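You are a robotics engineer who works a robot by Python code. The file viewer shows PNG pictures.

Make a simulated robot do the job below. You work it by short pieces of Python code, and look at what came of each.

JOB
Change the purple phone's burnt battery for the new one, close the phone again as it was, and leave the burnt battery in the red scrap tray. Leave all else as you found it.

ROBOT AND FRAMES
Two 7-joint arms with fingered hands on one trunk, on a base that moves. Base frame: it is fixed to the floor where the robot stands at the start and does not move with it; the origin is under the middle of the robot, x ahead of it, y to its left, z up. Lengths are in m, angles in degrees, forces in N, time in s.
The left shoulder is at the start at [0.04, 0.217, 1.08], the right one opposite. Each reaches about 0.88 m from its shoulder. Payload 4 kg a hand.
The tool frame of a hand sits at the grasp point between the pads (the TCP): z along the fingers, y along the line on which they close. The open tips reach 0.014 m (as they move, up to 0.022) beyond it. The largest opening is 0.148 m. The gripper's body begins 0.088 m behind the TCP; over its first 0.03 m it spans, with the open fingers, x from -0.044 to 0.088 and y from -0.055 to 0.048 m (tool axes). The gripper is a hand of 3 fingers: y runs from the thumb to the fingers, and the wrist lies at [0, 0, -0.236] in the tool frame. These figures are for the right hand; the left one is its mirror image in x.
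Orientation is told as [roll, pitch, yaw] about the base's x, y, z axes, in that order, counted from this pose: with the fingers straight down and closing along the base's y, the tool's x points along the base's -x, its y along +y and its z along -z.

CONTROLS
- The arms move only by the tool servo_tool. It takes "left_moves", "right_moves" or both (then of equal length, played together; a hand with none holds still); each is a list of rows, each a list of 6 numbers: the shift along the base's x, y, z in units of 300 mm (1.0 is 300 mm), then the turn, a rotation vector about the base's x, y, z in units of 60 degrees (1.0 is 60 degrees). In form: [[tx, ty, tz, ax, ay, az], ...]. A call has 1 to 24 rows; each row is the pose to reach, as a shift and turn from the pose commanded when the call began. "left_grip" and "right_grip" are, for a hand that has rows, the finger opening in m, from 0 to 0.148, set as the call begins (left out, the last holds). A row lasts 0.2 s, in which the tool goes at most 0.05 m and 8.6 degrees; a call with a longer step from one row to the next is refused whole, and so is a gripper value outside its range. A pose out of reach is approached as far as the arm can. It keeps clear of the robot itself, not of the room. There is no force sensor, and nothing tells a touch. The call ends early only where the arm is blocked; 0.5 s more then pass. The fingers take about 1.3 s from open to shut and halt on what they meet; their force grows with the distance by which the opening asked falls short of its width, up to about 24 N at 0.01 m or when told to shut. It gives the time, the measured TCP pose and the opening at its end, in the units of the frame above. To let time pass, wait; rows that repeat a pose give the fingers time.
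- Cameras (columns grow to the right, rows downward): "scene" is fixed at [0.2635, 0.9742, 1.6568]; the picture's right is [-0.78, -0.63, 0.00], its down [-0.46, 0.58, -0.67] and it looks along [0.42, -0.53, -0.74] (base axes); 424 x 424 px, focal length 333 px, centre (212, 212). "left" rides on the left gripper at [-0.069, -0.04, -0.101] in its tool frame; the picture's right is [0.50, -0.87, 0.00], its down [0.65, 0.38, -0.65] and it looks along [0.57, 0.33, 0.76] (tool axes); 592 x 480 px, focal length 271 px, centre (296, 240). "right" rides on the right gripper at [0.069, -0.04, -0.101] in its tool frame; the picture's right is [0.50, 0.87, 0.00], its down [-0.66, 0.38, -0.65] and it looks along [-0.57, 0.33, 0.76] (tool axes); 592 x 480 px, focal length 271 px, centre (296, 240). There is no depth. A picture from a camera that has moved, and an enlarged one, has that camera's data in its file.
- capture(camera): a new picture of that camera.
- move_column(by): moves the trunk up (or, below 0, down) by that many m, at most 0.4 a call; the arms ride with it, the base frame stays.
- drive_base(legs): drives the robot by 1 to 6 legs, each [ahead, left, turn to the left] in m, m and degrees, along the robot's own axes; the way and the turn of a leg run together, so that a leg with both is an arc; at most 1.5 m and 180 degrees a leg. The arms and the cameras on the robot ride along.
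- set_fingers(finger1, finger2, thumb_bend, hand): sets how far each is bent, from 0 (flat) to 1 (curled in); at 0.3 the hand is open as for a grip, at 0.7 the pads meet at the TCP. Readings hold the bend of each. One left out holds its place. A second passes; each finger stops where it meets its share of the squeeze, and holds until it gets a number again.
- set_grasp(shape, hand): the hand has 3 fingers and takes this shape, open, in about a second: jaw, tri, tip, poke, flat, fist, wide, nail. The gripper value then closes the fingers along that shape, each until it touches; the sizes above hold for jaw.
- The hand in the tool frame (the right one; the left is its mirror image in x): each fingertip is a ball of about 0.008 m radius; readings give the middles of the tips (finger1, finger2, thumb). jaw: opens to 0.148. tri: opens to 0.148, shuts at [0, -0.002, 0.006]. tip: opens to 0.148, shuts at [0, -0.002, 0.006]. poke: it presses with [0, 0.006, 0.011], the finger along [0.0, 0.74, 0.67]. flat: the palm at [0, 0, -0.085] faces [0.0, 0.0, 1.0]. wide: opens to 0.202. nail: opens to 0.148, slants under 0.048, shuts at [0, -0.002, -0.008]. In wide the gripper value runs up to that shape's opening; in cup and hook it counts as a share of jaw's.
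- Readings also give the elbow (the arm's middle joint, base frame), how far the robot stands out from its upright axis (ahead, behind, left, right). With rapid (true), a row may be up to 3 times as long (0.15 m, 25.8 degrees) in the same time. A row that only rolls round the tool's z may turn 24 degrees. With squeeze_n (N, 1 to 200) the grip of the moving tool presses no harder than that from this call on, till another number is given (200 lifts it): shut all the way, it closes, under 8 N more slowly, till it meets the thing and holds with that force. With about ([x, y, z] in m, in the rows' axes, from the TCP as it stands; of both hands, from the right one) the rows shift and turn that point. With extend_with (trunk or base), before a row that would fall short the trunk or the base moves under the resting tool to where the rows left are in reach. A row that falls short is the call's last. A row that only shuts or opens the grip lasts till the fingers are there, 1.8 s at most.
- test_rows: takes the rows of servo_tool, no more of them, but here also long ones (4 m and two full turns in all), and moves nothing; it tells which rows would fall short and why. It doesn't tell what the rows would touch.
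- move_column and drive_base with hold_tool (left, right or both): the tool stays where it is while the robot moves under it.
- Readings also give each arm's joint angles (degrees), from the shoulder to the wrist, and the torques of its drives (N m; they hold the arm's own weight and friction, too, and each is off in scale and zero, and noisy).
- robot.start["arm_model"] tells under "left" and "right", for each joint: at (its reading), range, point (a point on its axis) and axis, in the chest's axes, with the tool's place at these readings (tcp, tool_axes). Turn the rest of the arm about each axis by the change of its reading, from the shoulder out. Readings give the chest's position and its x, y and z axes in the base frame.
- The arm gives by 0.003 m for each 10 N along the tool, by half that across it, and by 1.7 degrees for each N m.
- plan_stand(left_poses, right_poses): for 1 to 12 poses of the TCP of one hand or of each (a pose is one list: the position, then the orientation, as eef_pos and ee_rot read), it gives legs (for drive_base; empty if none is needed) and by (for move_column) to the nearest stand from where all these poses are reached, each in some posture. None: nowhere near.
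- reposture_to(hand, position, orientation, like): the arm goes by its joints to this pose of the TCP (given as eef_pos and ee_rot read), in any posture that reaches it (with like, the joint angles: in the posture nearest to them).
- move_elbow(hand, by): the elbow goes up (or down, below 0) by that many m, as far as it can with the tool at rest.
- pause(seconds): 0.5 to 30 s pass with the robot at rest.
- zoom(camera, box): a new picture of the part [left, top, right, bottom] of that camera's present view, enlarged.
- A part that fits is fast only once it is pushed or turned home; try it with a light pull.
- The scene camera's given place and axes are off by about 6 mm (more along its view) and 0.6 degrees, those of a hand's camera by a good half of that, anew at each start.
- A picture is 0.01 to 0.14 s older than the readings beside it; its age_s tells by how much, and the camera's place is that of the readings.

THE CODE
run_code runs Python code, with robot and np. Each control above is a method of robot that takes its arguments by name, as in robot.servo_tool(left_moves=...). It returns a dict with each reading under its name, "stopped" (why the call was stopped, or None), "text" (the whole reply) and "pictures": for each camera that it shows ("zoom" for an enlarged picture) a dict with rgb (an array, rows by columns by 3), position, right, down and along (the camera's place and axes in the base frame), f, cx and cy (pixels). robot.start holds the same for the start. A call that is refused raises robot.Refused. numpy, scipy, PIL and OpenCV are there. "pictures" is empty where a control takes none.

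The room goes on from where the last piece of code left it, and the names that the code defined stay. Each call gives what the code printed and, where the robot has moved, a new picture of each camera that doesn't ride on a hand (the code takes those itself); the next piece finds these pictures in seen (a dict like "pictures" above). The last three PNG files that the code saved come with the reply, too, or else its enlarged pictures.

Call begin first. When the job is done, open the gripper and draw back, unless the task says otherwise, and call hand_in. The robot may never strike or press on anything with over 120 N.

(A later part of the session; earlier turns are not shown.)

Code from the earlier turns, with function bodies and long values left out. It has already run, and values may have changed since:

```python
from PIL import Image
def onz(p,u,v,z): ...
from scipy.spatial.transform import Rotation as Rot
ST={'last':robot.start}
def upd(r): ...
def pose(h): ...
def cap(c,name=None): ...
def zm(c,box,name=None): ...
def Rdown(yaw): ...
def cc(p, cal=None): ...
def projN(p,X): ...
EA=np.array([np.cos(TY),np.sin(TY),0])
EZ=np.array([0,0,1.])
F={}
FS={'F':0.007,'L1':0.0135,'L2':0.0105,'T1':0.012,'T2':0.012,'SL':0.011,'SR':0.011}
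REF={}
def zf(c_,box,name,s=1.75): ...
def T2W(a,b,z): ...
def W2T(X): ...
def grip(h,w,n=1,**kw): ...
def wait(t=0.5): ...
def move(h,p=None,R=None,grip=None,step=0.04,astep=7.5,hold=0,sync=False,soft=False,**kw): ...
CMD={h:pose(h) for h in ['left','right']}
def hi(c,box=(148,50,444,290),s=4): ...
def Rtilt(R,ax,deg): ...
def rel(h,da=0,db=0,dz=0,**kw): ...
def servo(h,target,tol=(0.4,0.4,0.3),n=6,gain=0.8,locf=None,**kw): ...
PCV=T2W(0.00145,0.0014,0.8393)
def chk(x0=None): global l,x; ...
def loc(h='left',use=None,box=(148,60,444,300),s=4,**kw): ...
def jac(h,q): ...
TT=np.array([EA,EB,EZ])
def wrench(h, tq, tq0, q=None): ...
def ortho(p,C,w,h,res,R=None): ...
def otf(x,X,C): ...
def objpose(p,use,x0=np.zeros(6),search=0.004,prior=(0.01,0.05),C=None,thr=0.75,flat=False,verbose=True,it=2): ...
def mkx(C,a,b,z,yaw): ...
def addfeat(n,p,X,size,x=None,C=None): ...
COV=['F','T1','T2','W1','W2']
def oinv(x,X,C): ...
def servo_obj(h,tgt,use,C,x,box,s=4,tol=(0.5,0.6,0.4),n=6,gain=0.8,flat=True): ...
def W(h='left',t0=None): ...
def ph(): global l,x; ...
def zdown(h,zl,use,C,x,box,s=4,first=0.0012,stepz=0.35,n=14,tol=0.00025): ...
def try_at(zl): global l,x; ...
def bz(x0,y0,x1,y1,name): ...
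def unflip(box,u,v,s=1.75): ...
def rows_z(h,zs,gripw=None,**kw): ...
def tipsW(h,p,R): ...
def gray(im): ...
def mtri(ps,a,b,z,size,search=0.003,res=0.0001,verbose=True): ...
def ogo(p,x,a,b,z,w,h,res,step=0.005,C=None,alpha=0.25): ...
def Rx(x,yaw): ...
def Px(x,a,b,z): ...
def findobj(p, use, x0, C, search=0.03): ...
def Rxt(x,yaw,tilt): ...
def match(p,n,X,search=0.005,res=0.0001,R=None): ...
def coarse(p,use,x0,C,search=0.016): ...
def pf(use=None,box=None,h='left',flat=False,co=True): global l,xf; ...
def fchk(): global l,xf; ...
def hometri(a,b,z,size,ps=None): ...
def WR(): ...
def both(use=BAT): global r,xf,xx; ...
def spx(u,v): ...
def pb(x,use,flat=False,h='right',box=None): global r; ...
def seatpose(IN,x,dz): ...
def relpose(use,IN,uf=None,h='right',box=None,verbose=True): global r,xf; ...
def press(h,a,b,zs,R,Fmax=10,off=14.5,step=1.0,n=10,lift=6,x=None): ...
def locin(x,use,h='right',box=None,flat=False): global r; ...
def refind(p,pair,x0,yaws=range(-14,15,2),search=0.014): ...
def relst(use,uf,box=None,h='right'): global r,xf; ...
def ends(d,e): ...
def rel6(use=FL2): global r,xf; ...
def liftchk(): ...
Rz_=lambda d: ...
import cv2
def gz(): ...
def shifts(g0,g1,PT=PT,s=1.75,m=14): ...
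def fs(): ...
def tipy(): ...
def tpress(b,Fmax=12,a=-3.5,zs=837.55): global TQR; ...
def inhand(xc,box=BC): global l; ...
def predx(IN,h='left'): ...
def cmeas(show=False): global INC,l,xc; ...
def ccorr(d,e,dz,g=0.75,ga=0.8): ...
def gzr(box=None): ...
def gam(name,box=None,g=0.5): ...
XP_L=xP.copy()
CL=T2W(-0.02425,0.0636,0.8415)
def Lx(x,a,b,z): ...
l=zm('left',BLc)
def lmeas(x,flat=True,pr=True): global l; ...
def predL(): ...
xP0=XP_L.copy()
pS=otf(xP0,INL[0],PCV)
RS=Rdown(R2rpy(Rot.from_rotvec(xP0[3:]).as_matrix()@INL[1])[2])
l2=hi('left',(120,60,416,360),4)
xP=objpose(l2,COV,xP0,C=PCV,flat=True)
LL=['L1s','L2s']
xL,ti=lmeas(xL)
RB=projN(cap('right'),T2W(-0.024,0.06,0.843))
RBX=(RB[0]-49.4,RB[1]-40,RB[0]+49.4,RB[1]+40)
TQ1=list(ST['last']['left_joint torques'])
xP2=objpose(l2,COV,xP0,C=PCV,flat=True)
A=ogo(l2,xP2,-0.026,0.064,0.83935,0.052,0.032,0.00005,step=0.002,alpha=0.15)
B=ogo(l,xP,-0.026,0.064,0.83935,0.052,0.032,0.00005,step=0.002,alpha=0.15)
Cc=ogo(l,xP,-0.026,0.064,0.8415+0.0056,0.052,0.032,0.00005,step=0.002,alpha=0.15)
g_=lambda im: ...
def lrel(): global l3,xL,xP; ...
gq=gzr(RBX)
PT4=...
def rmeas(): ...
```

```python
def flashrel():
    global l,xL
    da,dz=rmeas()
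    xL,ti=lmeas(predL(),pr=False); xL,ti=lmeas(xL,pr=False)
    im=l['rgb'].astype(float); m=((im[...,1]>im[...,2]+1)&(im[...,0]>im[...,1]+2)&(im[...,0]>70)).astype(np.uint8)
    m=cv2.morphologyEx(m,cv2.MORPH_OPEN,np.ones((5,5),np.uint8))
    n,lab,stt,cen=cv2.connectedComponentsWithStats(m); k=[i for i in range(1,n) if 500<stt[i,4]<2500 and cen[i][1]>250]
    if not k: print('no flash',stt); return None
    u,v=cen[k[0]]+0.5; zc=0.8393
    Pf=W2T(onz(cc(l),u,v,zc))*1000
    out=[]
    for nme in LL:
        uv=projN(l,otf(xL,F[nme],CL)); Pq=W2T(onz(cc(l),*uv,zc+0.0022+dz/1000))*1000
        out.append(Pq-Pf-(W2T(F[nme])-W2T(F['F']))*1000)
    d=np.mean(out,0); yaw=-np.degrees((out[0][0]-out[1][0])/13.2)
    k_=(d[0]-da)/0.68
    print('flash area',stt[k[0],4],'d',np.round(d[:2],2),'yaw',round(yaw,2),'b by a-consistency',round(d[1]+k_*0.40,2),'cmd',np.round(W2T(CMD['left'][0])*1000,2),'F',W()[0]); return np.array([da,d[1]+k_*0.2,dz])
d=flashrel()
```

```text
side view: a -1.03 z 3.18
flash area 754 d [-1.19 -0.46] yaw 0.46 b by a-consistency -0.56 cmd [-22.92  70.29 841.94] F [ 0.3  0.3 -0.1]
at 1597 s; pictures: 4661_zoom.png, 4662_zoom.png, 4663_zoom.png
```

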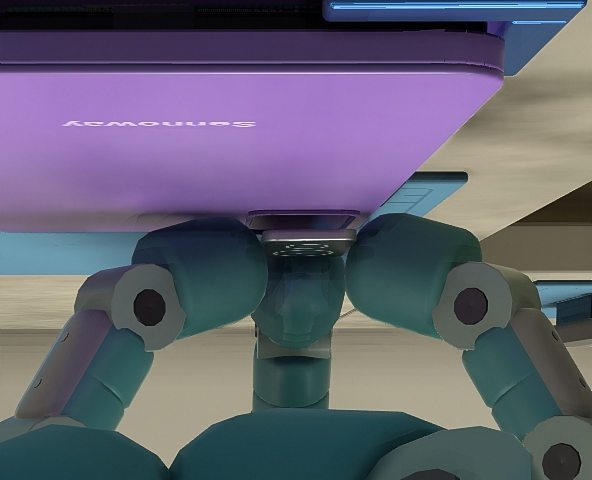

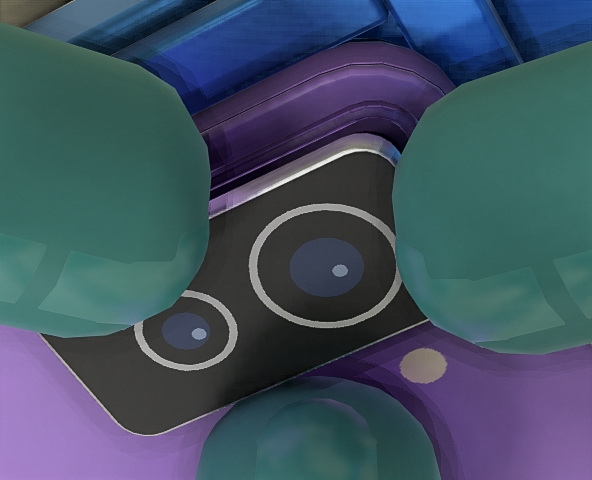

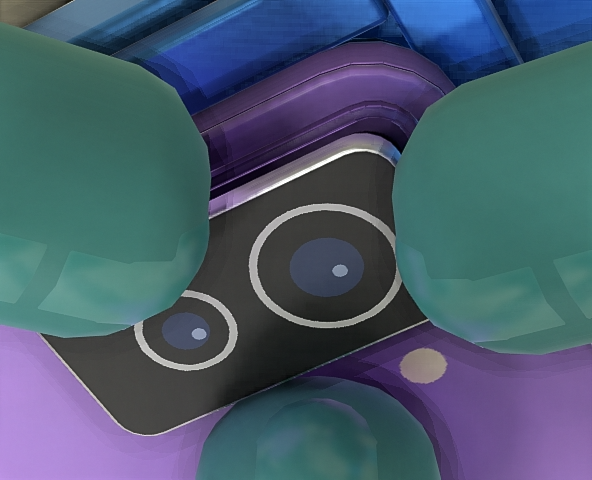

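```python
move('left',None,Rz_(-0.3)@CMD['left'][1]); 
for k in range(12):
    ok=abs(d[0])<0.4 and abs(d[1])<0.45
    rel('left',np.clip(-0.5*d[0],-0.4,0.4)*(abs(d[0])>0.2),np.clip(-0.5*d[1],-0.4,0.4)*(abs(d[1])>0.2),-0.45 if (ok or d[2]>2.4) else 0); wait()
    d_=flashrel(); d=d if d_ is None else d_
    if W()[0][2]<-1.5 or d[2]<0.5: break
zf('right',RBX,'b.png',s=2)
Image.fromarray(g_(l['rgb'])).resize((1184,960),Image.LANCZOS).save('a.png')
```

```text
side view: a 0.82 z 2.73
flash area 923 d [-0.14 -0.12] yaw 0.56 b by a-consistency -0.69 cmd [-22.52  70.55 841.49] F [ 0.  -0.1 -0. ]
   side view: a 0.66 z 2.75
flash area 911 d [-0.15 -0.15] yaw 0.6 b by a-consistency -0.62 cmd [-22.92  70.75 841.04] F [ 0.4 -0.1  0. ]
   side view: a 0.64 z 2.75
flash area 905 d [-0.15 -0.16] yaw 0.6 b by a-consistency -0.62 cmd [-23.25  70.94 840.59] F [ 0.2 -0.2 -0.1]
   side view: a -1.23 z 2.49
flash area 635 d [-0.9  -0.06] yaw 0.7 b by a-consistency 0.14 cmd [-23.57  71.14 840.14] F [ 0.2  0.2 -0.1]
   side view: a -0.62 z 2.59
flash area 625 d [-0.85 -0.02] yaw 0.7 b by a-consistency -0.16 cmd [-23.17  71.14 839.69] F [ 0.1 -0.4  0.1]
   side view: a 0.21 z 1.31
flash area 802 d [-0.3   0.28] yaw 0.77 b by a-consistency -0.02 cmd [-22.86  71.14 839.24] F [-0.1 -0.1 -0. ]
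   side view: a -0.27 z 1.33
flash area 796 d [-0.3   0.26] yaw 0.77 b by a-consistency 0.24 cmd [-22.97  71.14 838.79] F [-0.  -0.2  0.2]
   side view: a 0.45 z 1.14
flash area 923 d [0.13 0.52] yaw 0.77 b by a-consistency 0.33 cmd [-22.83  71.01 838.34] F [ 0.1 -0.2  0.1]
   side view: a 0.82 z 1.46
flash area 910 d [-0.14  0.68] yaw 1.64 b by a-consistency 0.11 cmd [-23.06  70.8  838.34] F [ 0.1 -0.1 -0. ]
   side view: a -0.20 z 0.97
flash area 915 d [-0.43  0.12] yaw 1.1 b by a-consistency -0.02 cmd [-23.46  70.6  838.34] F [ 0.2 -0.7 -0.4]
   side view: a -1.51 z 0.64
flash area 547 d [-0.77  0.52] yaw 0.34 b by a-consistency 0.95 cmd [-23.46  70.6  837.89] F [ 0.1  0.5 -0.4]
   side view: a -0.55 z 0.60
flash area 540 d [-0.44  0.64] yaw 0.19 b by a-consistency 0.7 cmd [-23.06  70.23 837.89] F [ 0.7 -0.4 -0.7]
at 1609 s; pictures: scene, b.png, a.png
```

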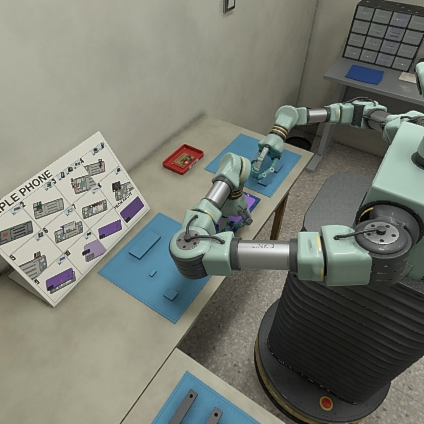

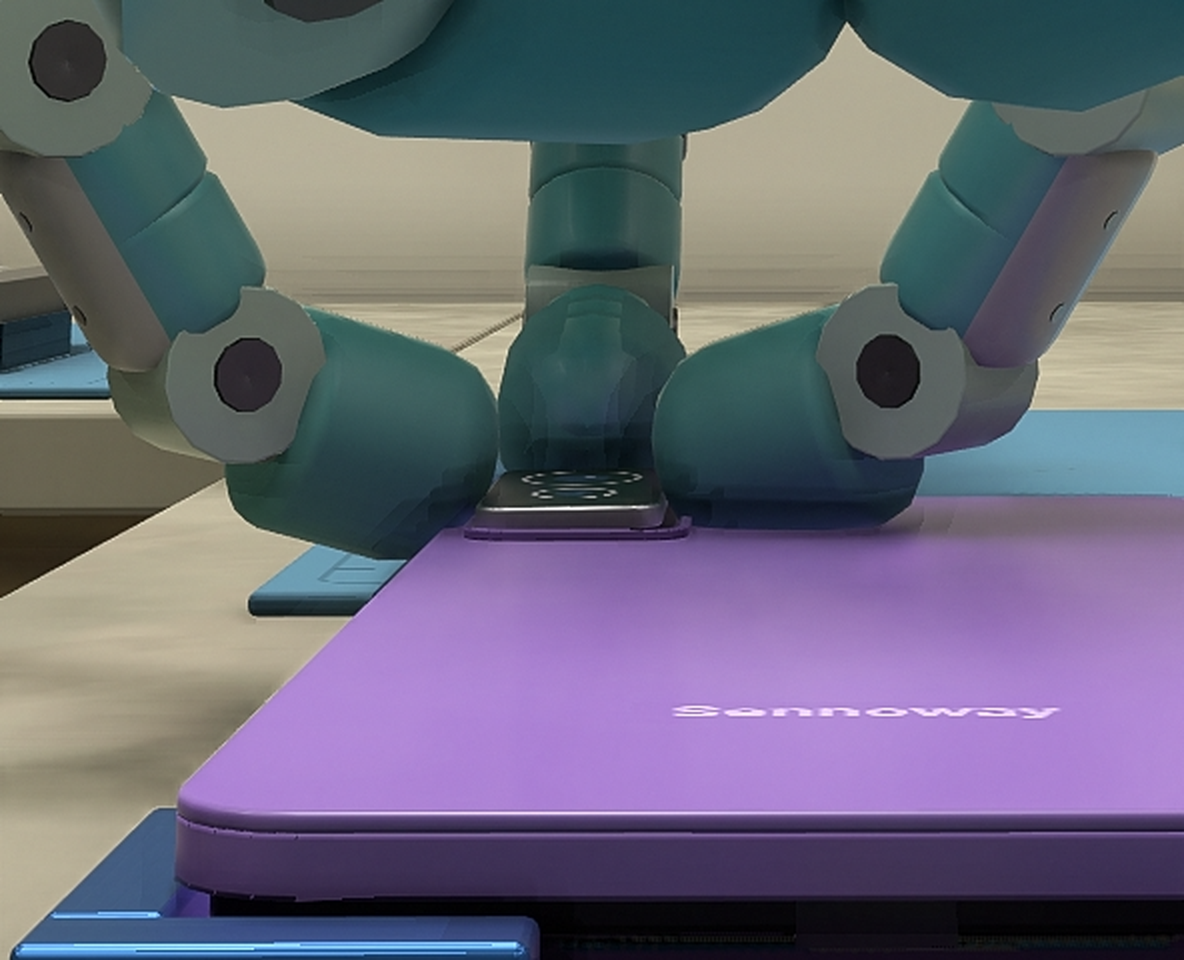

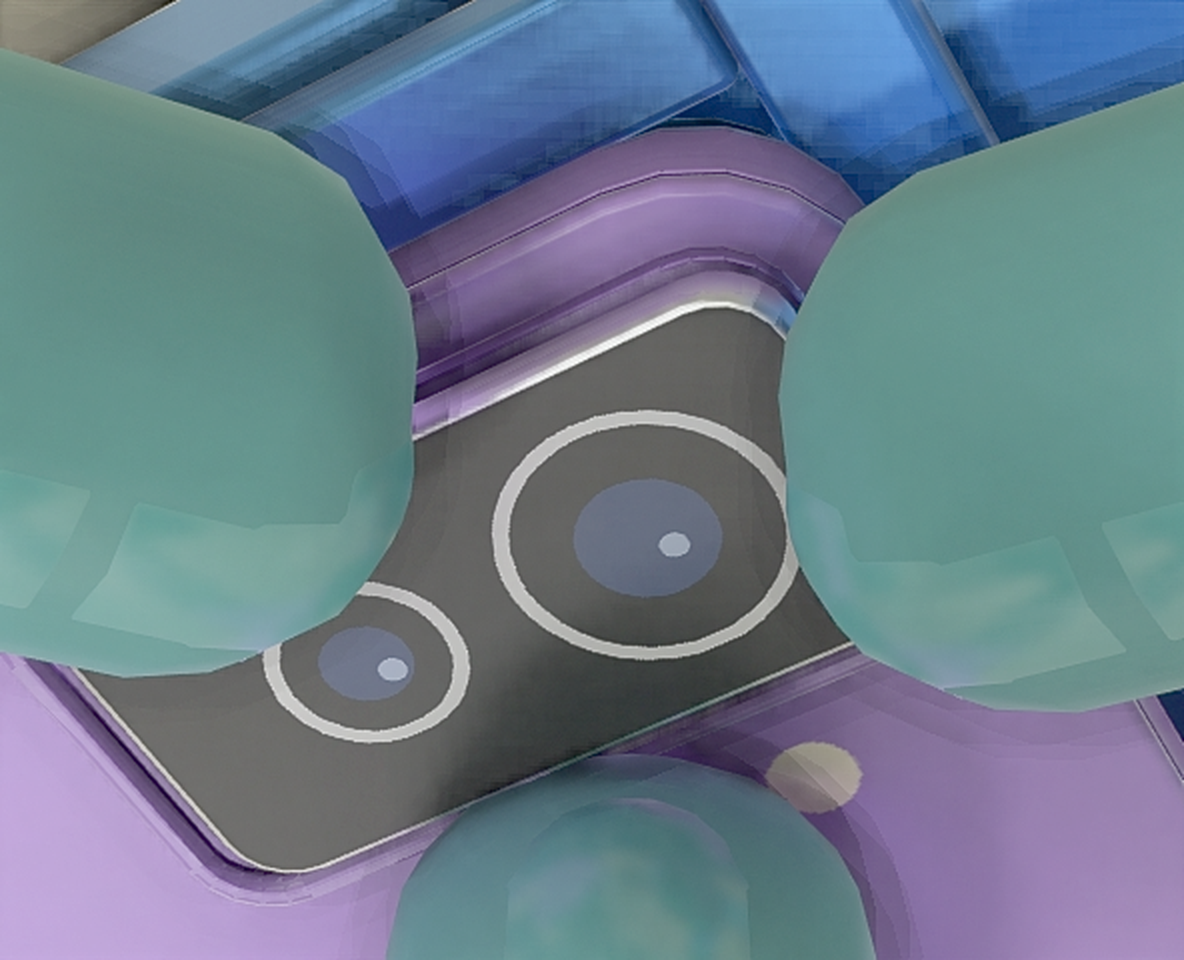

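```python
def flash_uv(l):
    im=l['rgb'].astype(float); q=(im[...,1]+1)/(im[...,2]+1); m=((q>0.85)&(im[...,0]>im[...,1]+2)&(im[...,0]>45)).astype(np.uint8)
    m=cv2.morphologyEx(m,cv2.MORPH_OPEN,np.ones((7,7),np.uint8))
    n,lab,stt,cen=cv2.connectedComponentsWithStats(m); k=[i for i in range(1,n) if 600<stt[i,4]<2500 and cen[i][1]>330 and cen[i][0]>350]
    return (cen[k[0]]+0.5,stt[k[0],4]) if k else (None,0)
def flashrel():
    global l,xL
    da,dz=rmeas()
    xL,ti=lmeas(predL(),pr=False); xL,ti=lmeas(xL,pr=False)
    uv,ar=flash_uv(l)
    if uv is None: print('no flash'); return None
    zc=0.8393; Pf=W2T(onz(cc(l),*uv,zc))*1000; out=[]
    for nme in LL:
        uv=projN(l,otf(xL,F[nme],CL)); Pq=W2T(onz(cc(l),*uv,zc+0.0022+dz/1000))*1000
        out.append(Pq-Pf-(W2T(F[nme])-W2T(F['F']))*1000)
    d=np.mean(out,0); yaw=-np.degrees((out[0][0]-out[1][0])/13.2)
    print('flash area',ar,'d',np.round(d[:2],2),'yaw',round(yaw,2),'inhand',np.round(ti,1),'cmd',np.round(W2T(CMD['left'][0])*1000,2),'F',W()[0]); return np.array([(da+d[0])/2,d[1],dz])
d=flashrel()
for k in range(6):
    ok=abs(d[0])<0.4 and abs(d[1])<0.45
    rel('left',np.clip(-0.5*d[0],-0.3,0.3)*(abs(d[0])>0.2),np.clip(-0.5*d[1],-0.3,0.3)*(abs(d[1])>0.2),-0.4 if ok else 0); wait()
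    d_=flashrel(); d=d if d_ is None else d_
    if W()[0][2]<-2.5 or d[2]<0.0: break
zf('right',RBX,'b.png',s=2)
Image.fromarray(g_(l['rgb'])).resize((1184,960),Image.LANCZOS).save('a.png')
```

```text
side view: a -0.57 z 0.60
flash area 1139 d [-0.82  1.23] yaw 0.19 inhand [-24.2  69.6 839.2] cmd [-23.06  70.23 837.89] F [ 0.7 -0.4 -0.7]
   side view: a -0.14 z 0.60
flash area 1108 d [0.01 0.58] yaw 0.23 inhand [-24.2  69.5 839.2] cmd [-22.76  69.93 837.89] F [ 0.1 -0.6 -0.7]
   side view: a -1.20 z 0.46
flash area 1259 d [-0.74  0.35] yaw 0.2 inhand [-24.2  69.5 839.2] cmd [-22.76  69.65 837.89] F [-0.1 -0.4 -0.6]
   side view: a 0.54 z 0.51
flash area 1251 d [-0.54  0.41] yaw 0.12 inhand [-24.2  69.5 839.2] cmd [-22.46  69.47 837.89] F [ 0.8 -0.4 -0.6]
   side view: a -0.31 z 0.97
flash area 1277 d [-0.93  0.63] yaw 1.42 inhand [-23.2  68.5 837.2] cmd [-22.46  69.26 837.49] F [ 0.1 -1.  -2.1]
   side view: a -0.81 z 0.77
flash area 1282 d [-0.54  0.29] yaw 0.33 inhand [-23.4  68.4 837.4] cmd [-22.16  68.96 837.49] F [ 1.5 -1.  -2.8]
at 1614 s; pictures: scene, b.png, a.png
```

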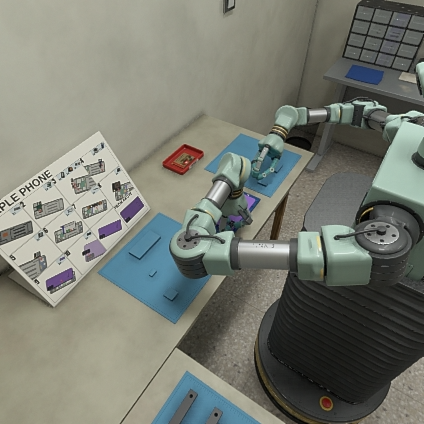

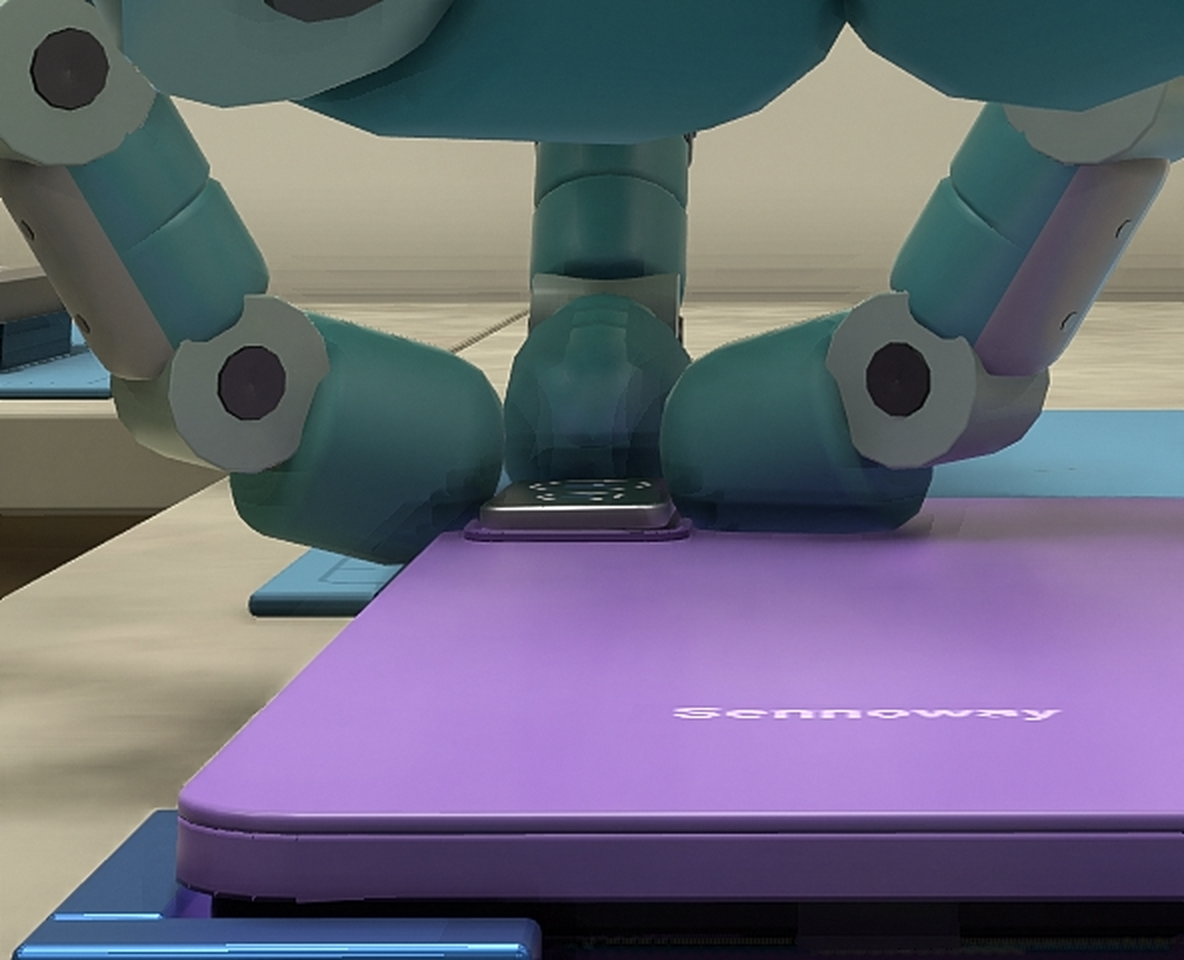

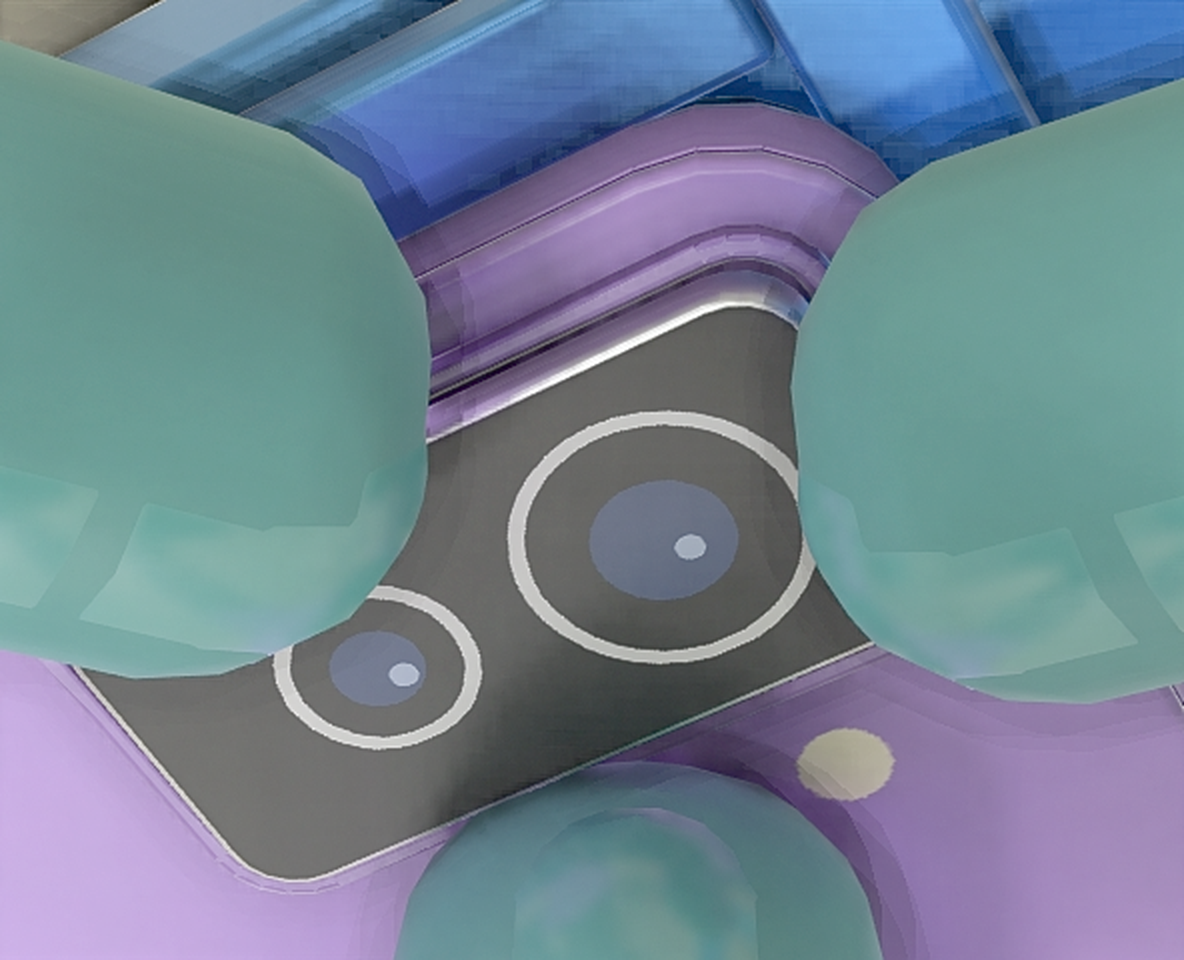

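```python
rel('left',0,0,0.3)
grip('left',0.028,n=6); wait()
zf('right',RBX,'c.png',s=2)
rows_z('left',[1,2.5,5,8]); wait()
xq=np.array([0,0,0,0,0,0.]); xq[:3]=xP[:3]
LL=['L1','L2']; xL,ti=lmeas(xq); xL,ti=lmeas(xL)
zf('right',RBX,'b.png',s=2)
Image.fromarray(g_(l['rgb'])).resize((1184,960),Image.LANCZOS).save('a.png')
```

```text
in obj [-24.1   69.56 846.74] [   0.17    0.01 -172.17] at [-24.13  62.76 841.89] cmd [-22.16  68.96 845.79] F [ 1.  -0.9 -1. ]
in obj [-24.1   69.56 846.74] [   0.17    0.01 -172.16] at [-24.13  62.76 841.89] cmd [-22.16  68.96 845.79] F [ 1.  -0.9 -1. ]
at 1618 s; pictures: scene, c.png, b.png, a.png
```

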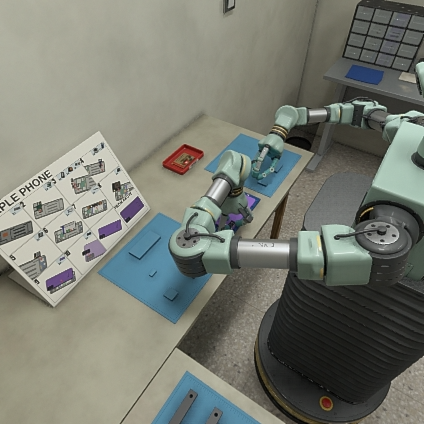

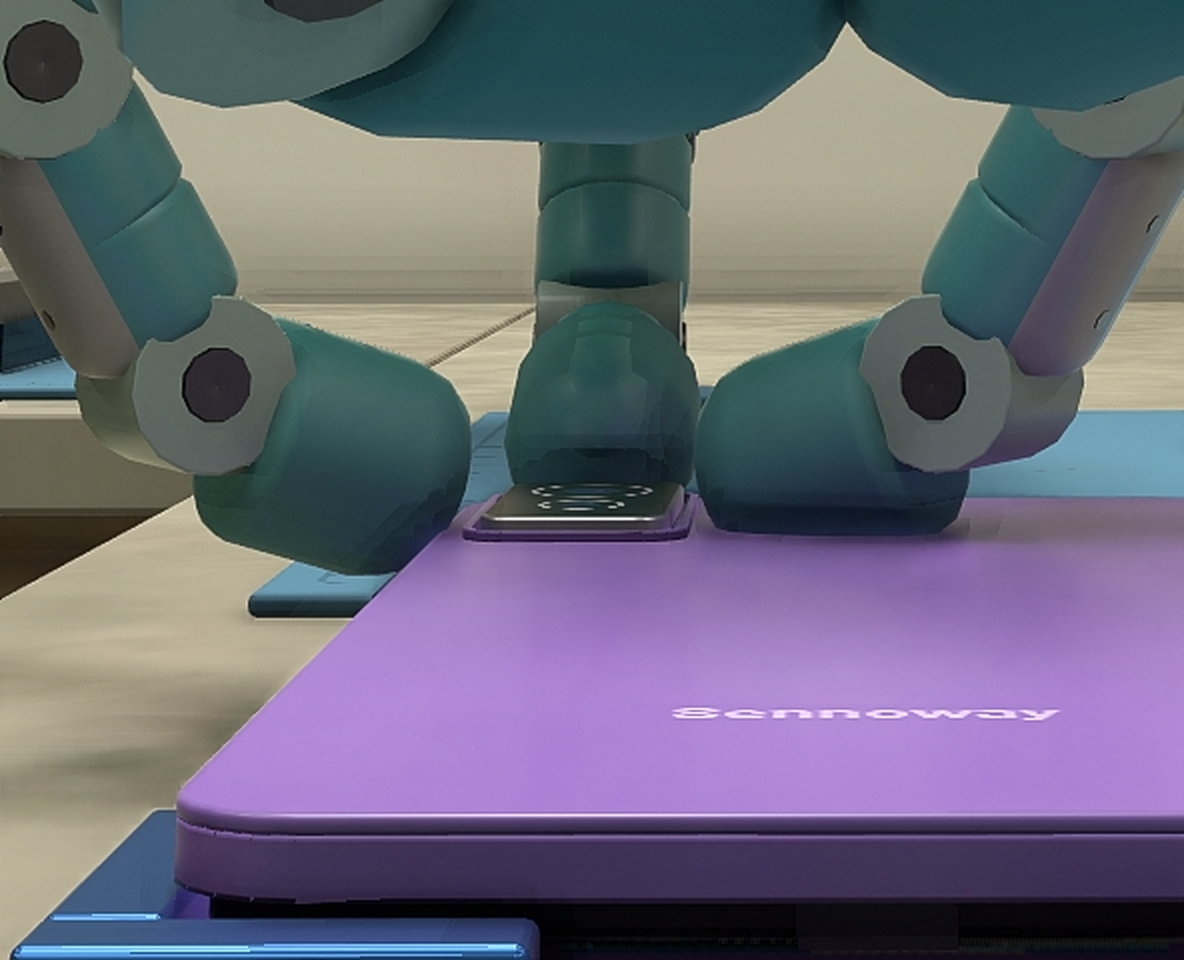

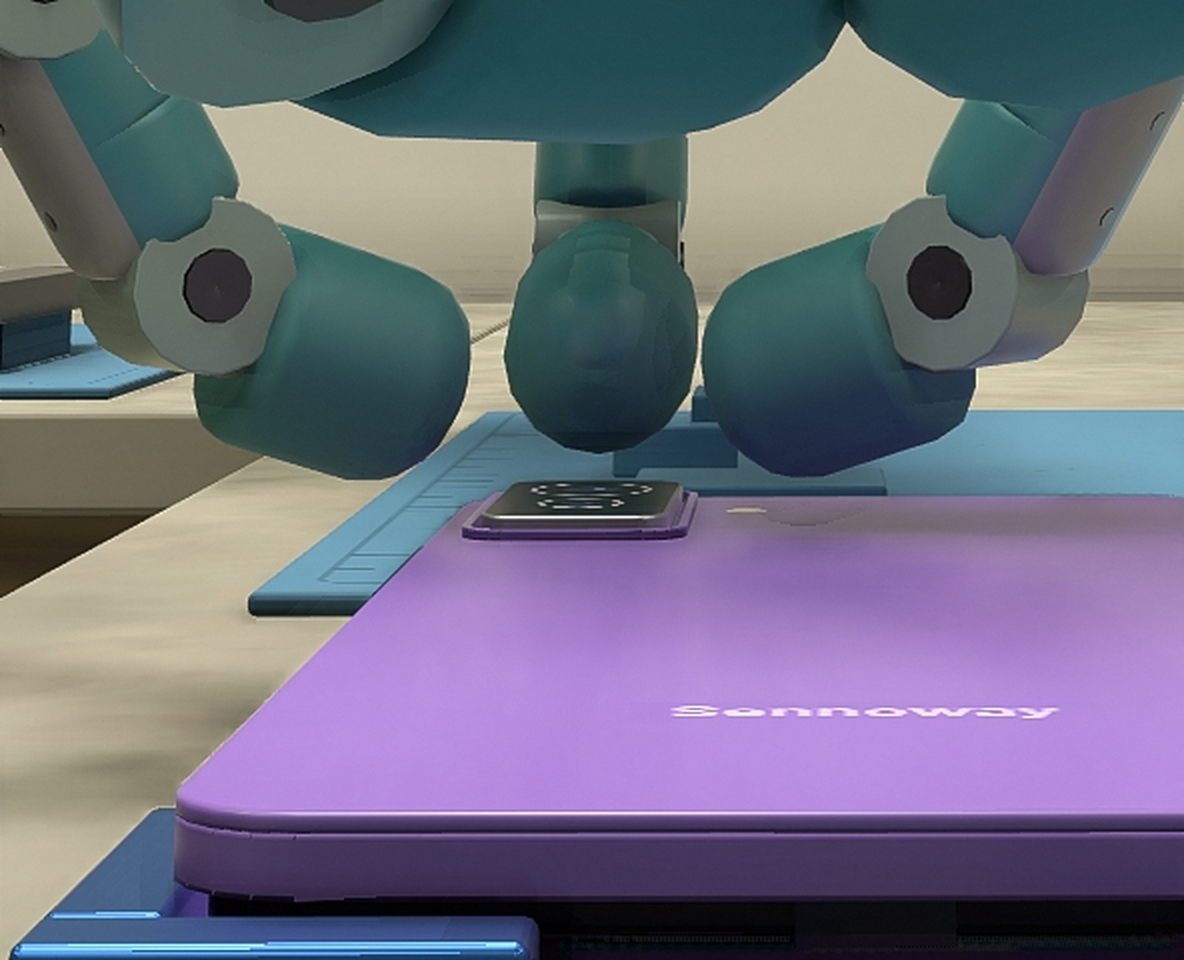

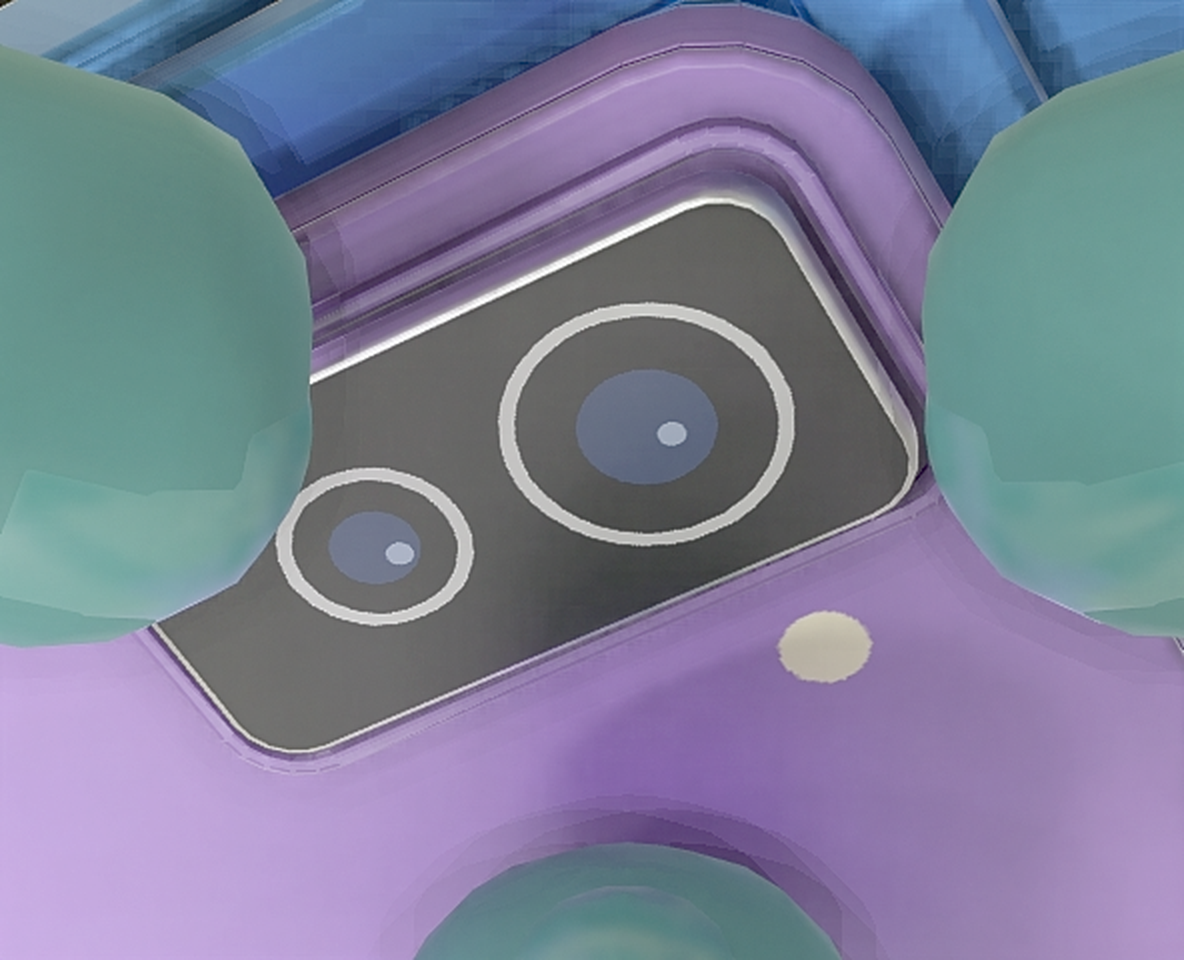

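```python
def lensoff():
    global l,xP
    l=hi('left',(148,60,444,300),4)
    xP=objpose(l,['F','T1','T2','L1','L2'],XP_L,C=PCV,flat=True,thr=0.7)
    z=zm('left',tuple(np.r_[projN(cap('left'),otf(xP,T2W(-0.018,0.064,0.841),PCV))+[-49.4,-40],projN(cap('left'),otf(xP,T2W(-0.018,0.064,0.841),PCV))+[49.4,40]])); o={}
    for n in ['F','L1','L2']:
        X=otf(xP,F[n],PCV); uv,s=match(z,n,X,search=0.003,R=Rot.from_rotvec(xP[3:]).as_matrix()); o[n]=TT@(onz(cc(z),*uv,X[2])-X)*1000
    print('L1-F',np.round((o['L1']-o['F'])[:2],2),'L2-F',np.round((o['L2']-o['F'])[:2],2)); return z
rel('left',0,0,22,step=0.008); upd(robot.set_grasp(shape='jaw',hand='left')); wait()
PLOOK=T2W(-0.005,0.035,0.878); move('left',PLOOK,Rdown(186),step=0.01); wait(); wait()
z=lensoff(); Image.fromarray(g_(z['rgb'])).resize((888,720),Image.LANCZOS).save('a.png')
grip('left',0.0,n=8,squeeze_n=15); wait()
RL15=Rtilt(Rdown(186),EA,-15)
def lpress(a,b,zs,Fmax,name=None):
    global TQ1
    x0=np.array(XP_L); x0[2:5]=0
    p=otf(x0,T2W(a/1000,(b-6.2)/1000,(zs+15.6)/1000),PCV)
    move('left',p+EZ*0.010,RL15,step=0.012); move('left',p+EZ*0.003,RL15,step=0.002); wait()
    TQ1=list(ST['last']['left_joint torques'])
    rel('left',0,0,-4,step=0.001); wait()
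    for i in range(16):
        f=W()[0]
        if f[2]<-Fmax: break
        rel('left',0,0,-1.0); wait()
    print('press',a,b,np.round(W2T(CMD['left'][0])*1000,1),np.round(W2T(pose('left')[0])*1000,1),f)
    if name: zf('right',RBX,name,s=1.5)
    wait(); move('left',p+EZ*0.010,RL15,step=0.004); wait()
lpress(-24.25,64.5,841.5,14,'b.png')
move('left',PLOOK,Rdown(186),step=0.01); grip('left',0.148,n=8); wait(); wait()
z=lensoff(); Image.fromarray(g_(z['rgb'])).resize((888,720),Image.LANCZOS).save('c.png')
```

```text
obj ['F', 'T1', 'T2', 'L1', 'L2'] at [  2.71   1.88 840.12] shift [1.26 0.48 0.82] yaw,pitch,roll [0.06 0.   0.  ] res 2.2
L1-F [ 0.03 -0.12] L2-F [-0.13 -0.14]
press -24.25 64.5 [-23.7  58.8 849.1] [-24.5  59.9 855.8] [  1.8   0.2 -15.9]
obj ['F', 'T1', 'T2', 'L1', 'L2'] at [  2.28   1.23 839.81] shift [ 0.83 -0.17  0.51] yaw,pitch,roll [ 0.01 -0.   -0.  ] res 1.59
L1-F [-0.   -0.01] L2-F [-0.15 -0.06]
at 1648 s; pictures: scene, a.png, b.png, c.png
```

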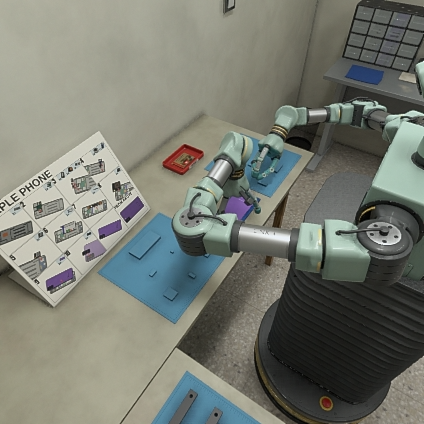

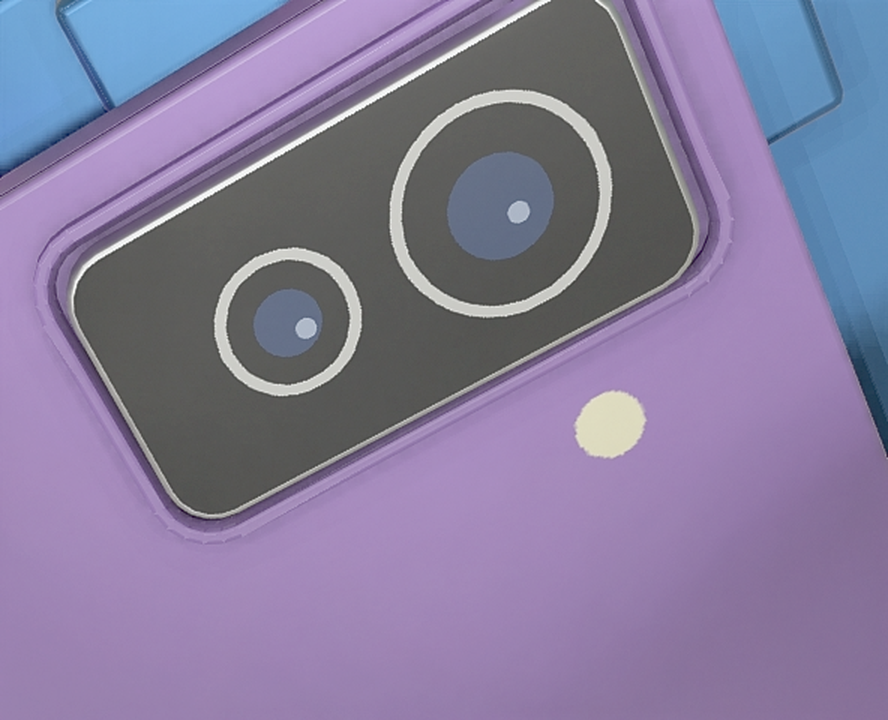

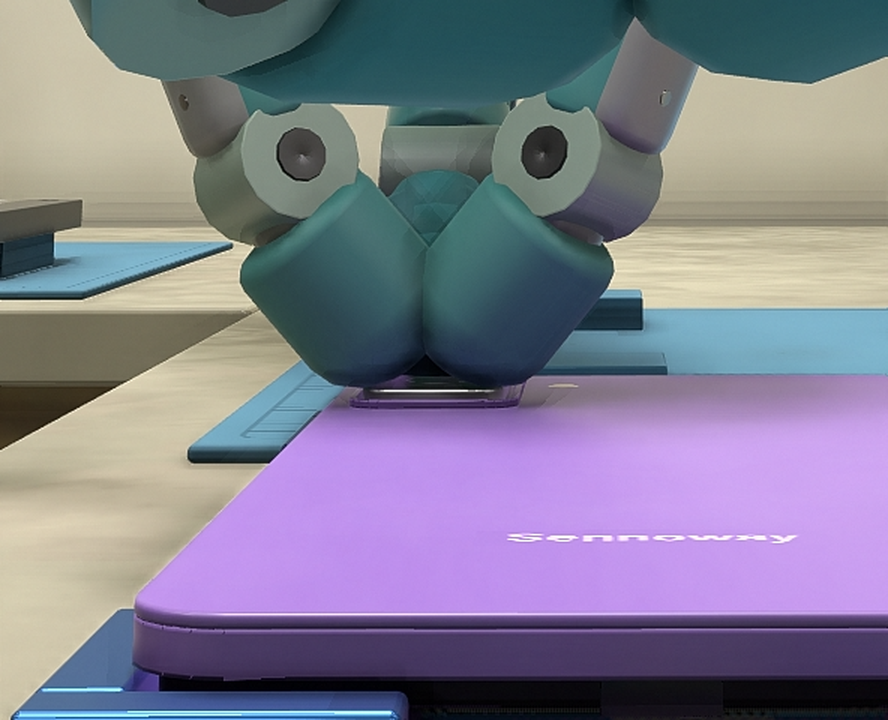

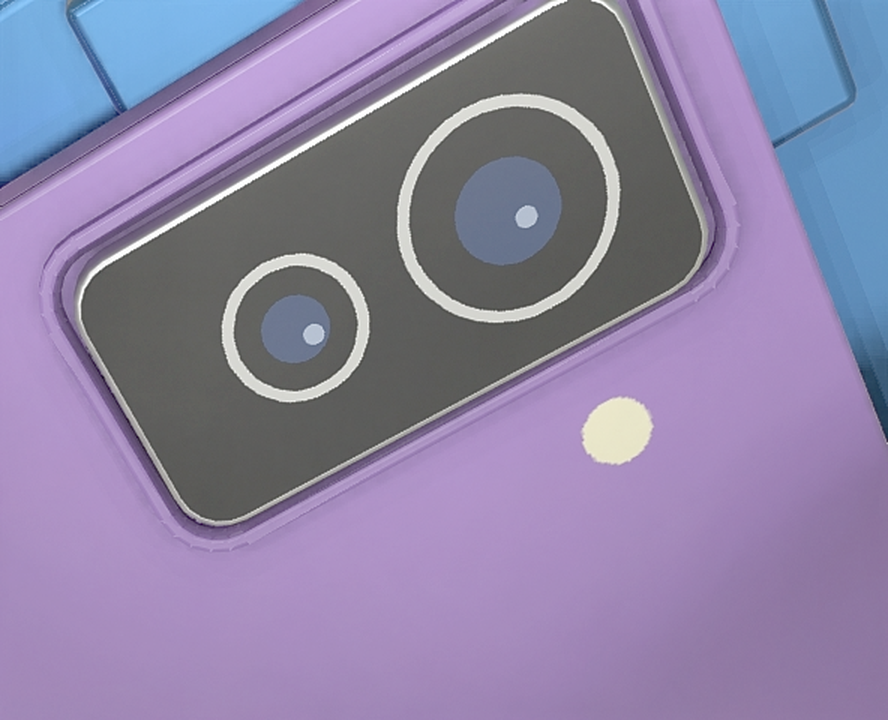

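```python
grip('left',0.0,n=8,squeeze_n=15); wait()
x0=np.array(XP_L); x0[2:5]=0
p=otf(x0,T2W(-0.0255,0.0645-0.0062,0.8415+0.0156),PCV)
move('left',p+EZ*0.010,RL15,step=0.012); move('left',p+EZ*0.003,RL15,step=0.002); wait()
TQ1=list(ST['last']['left_joint torques'])
rel('left',0,0,-2.0,step=0.001); wait()
for i in range(10):
    f=W()[0]
    if f[2]<-1.3: break
    rel('left',0,0,-0.4); wait()
print(np.round(W2T(CMD['left'][0])*1000,1),f)
for i in range(5):
    rel('left',0.7,0.5,0); wait(); print(np.round(W2T(pose('left')[0])*1000,1),W()[0])
rows_z('left',[2,5,9])
move('left',PLOOK,Rdown(186),step=0.01); grip('left',0.148,n=8); wait(); wait()
z=lensoff(); Image.fromarray(g_(z['rgb'])).resize((888,720),Image.LANCZOS).save('c.png')
```

```text
[-25.   58.8 855.7] [-0.2 -0.8 -2.5]
[-25.2  59.  857. ] [ 0.9  0.5 -2.9]
[-25.2  59.  856.9] [ 1.2  0.1 -2.9]
[-25.8  60.9 857. ] [ 1.6  1.2 -2.9]
[-24.   60.4 856.1] [ 2.1 -0.5 -3.1]
[-22.7  60.7 857.6] [-0.   0.9 -1. ]
obj ['F', 'T1', 'T2', 'L1', 'L2'] at [  2.11   0.9  839.81] shift [ 0.66 -0.5   0.51] yaw,pitch,roll [ 0.05 -0.   -0.  ] res 1.54
L1-F [0.02 0.02] L2-F [-0.14 -0.01]
at 1677 s; pictures: scene, c.png
```

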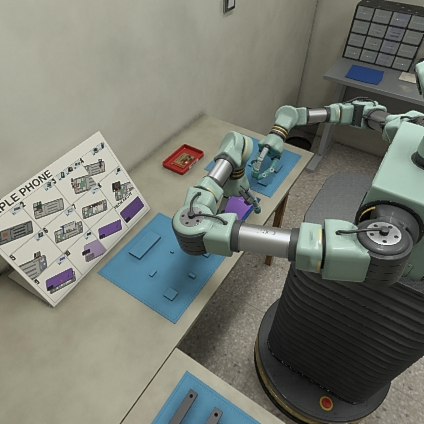

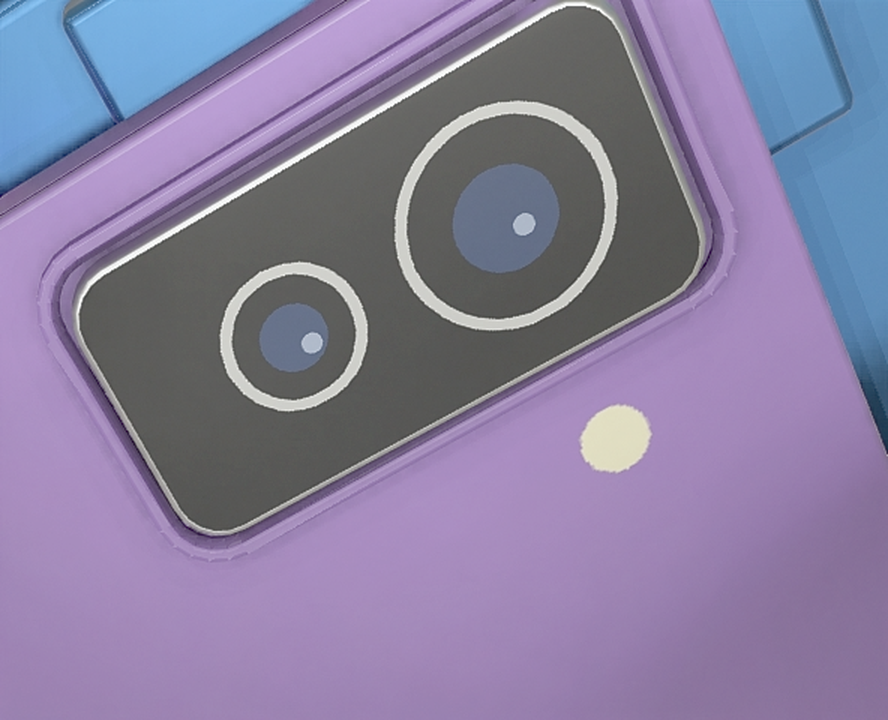

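```python
rel('right',0,-70,10,step=0.02)
grip('left',0.0,n=8,squeeze_n=15); wait()
move('left',T2W(0.02,0.06,0.875),RL15,step=0.015)
for a_,b_ in [(27,72),(27,0),(27,-62),(-24,-62),(-24,8),(1.5,5)]:
    lpress(a_,b_,839.35,15)
move('left',PLOOK,Rdown(186),step=0.01); grip('left',0.148,n=8); wait(); wait()
z=lensoff(); Image.fromarray(l['rgb']).save('a.png')
rel('right',0,70,-10,step=0.02); wait(); gam('b.png')
```

```text
press 27 72 [ 27.5  66.2 846. ] [ 25.2  66.6 854. ] [  3.2  -1.6 -16.6]
press 27 0 [ 27.5  -5.8 846. ] [ 27.1  -4.7 853.9] [  3.   -1.7 -15.1]
press 27 -62 [ 27.4 -67.8 846. ] [ 27.  -66.4 854. ] [  3.3  -2.2 -16.5]
press -24 -62 [-23.6 -67.7 846. ] [-24.2 -67.7 854.2] [  0.5  -3.6 -15.6]
press -24 8 [-23.5   2.3 846. ] [-23.6   2.8 853.3] [  2.3  -0.7 -16.2]
press 1.5 5 [  2.   -0.7 846. ] [  1.   -0.4 854. ] [  1.8   0.8 -15.1]
obj ['F', 'T1', 'T2', 'L1', 'L2'] at [  2.48  -0.08 839.58] shift [ 1.03 -1.48  0.28] yaw,pitch,roll [-0.01 -0.    0.  ] res 1.31
L1-F [ 0.05 -0.01] L2-F [-0.1  -0.03]
at 1779 s; pictures: scene, a.png, b.png
```

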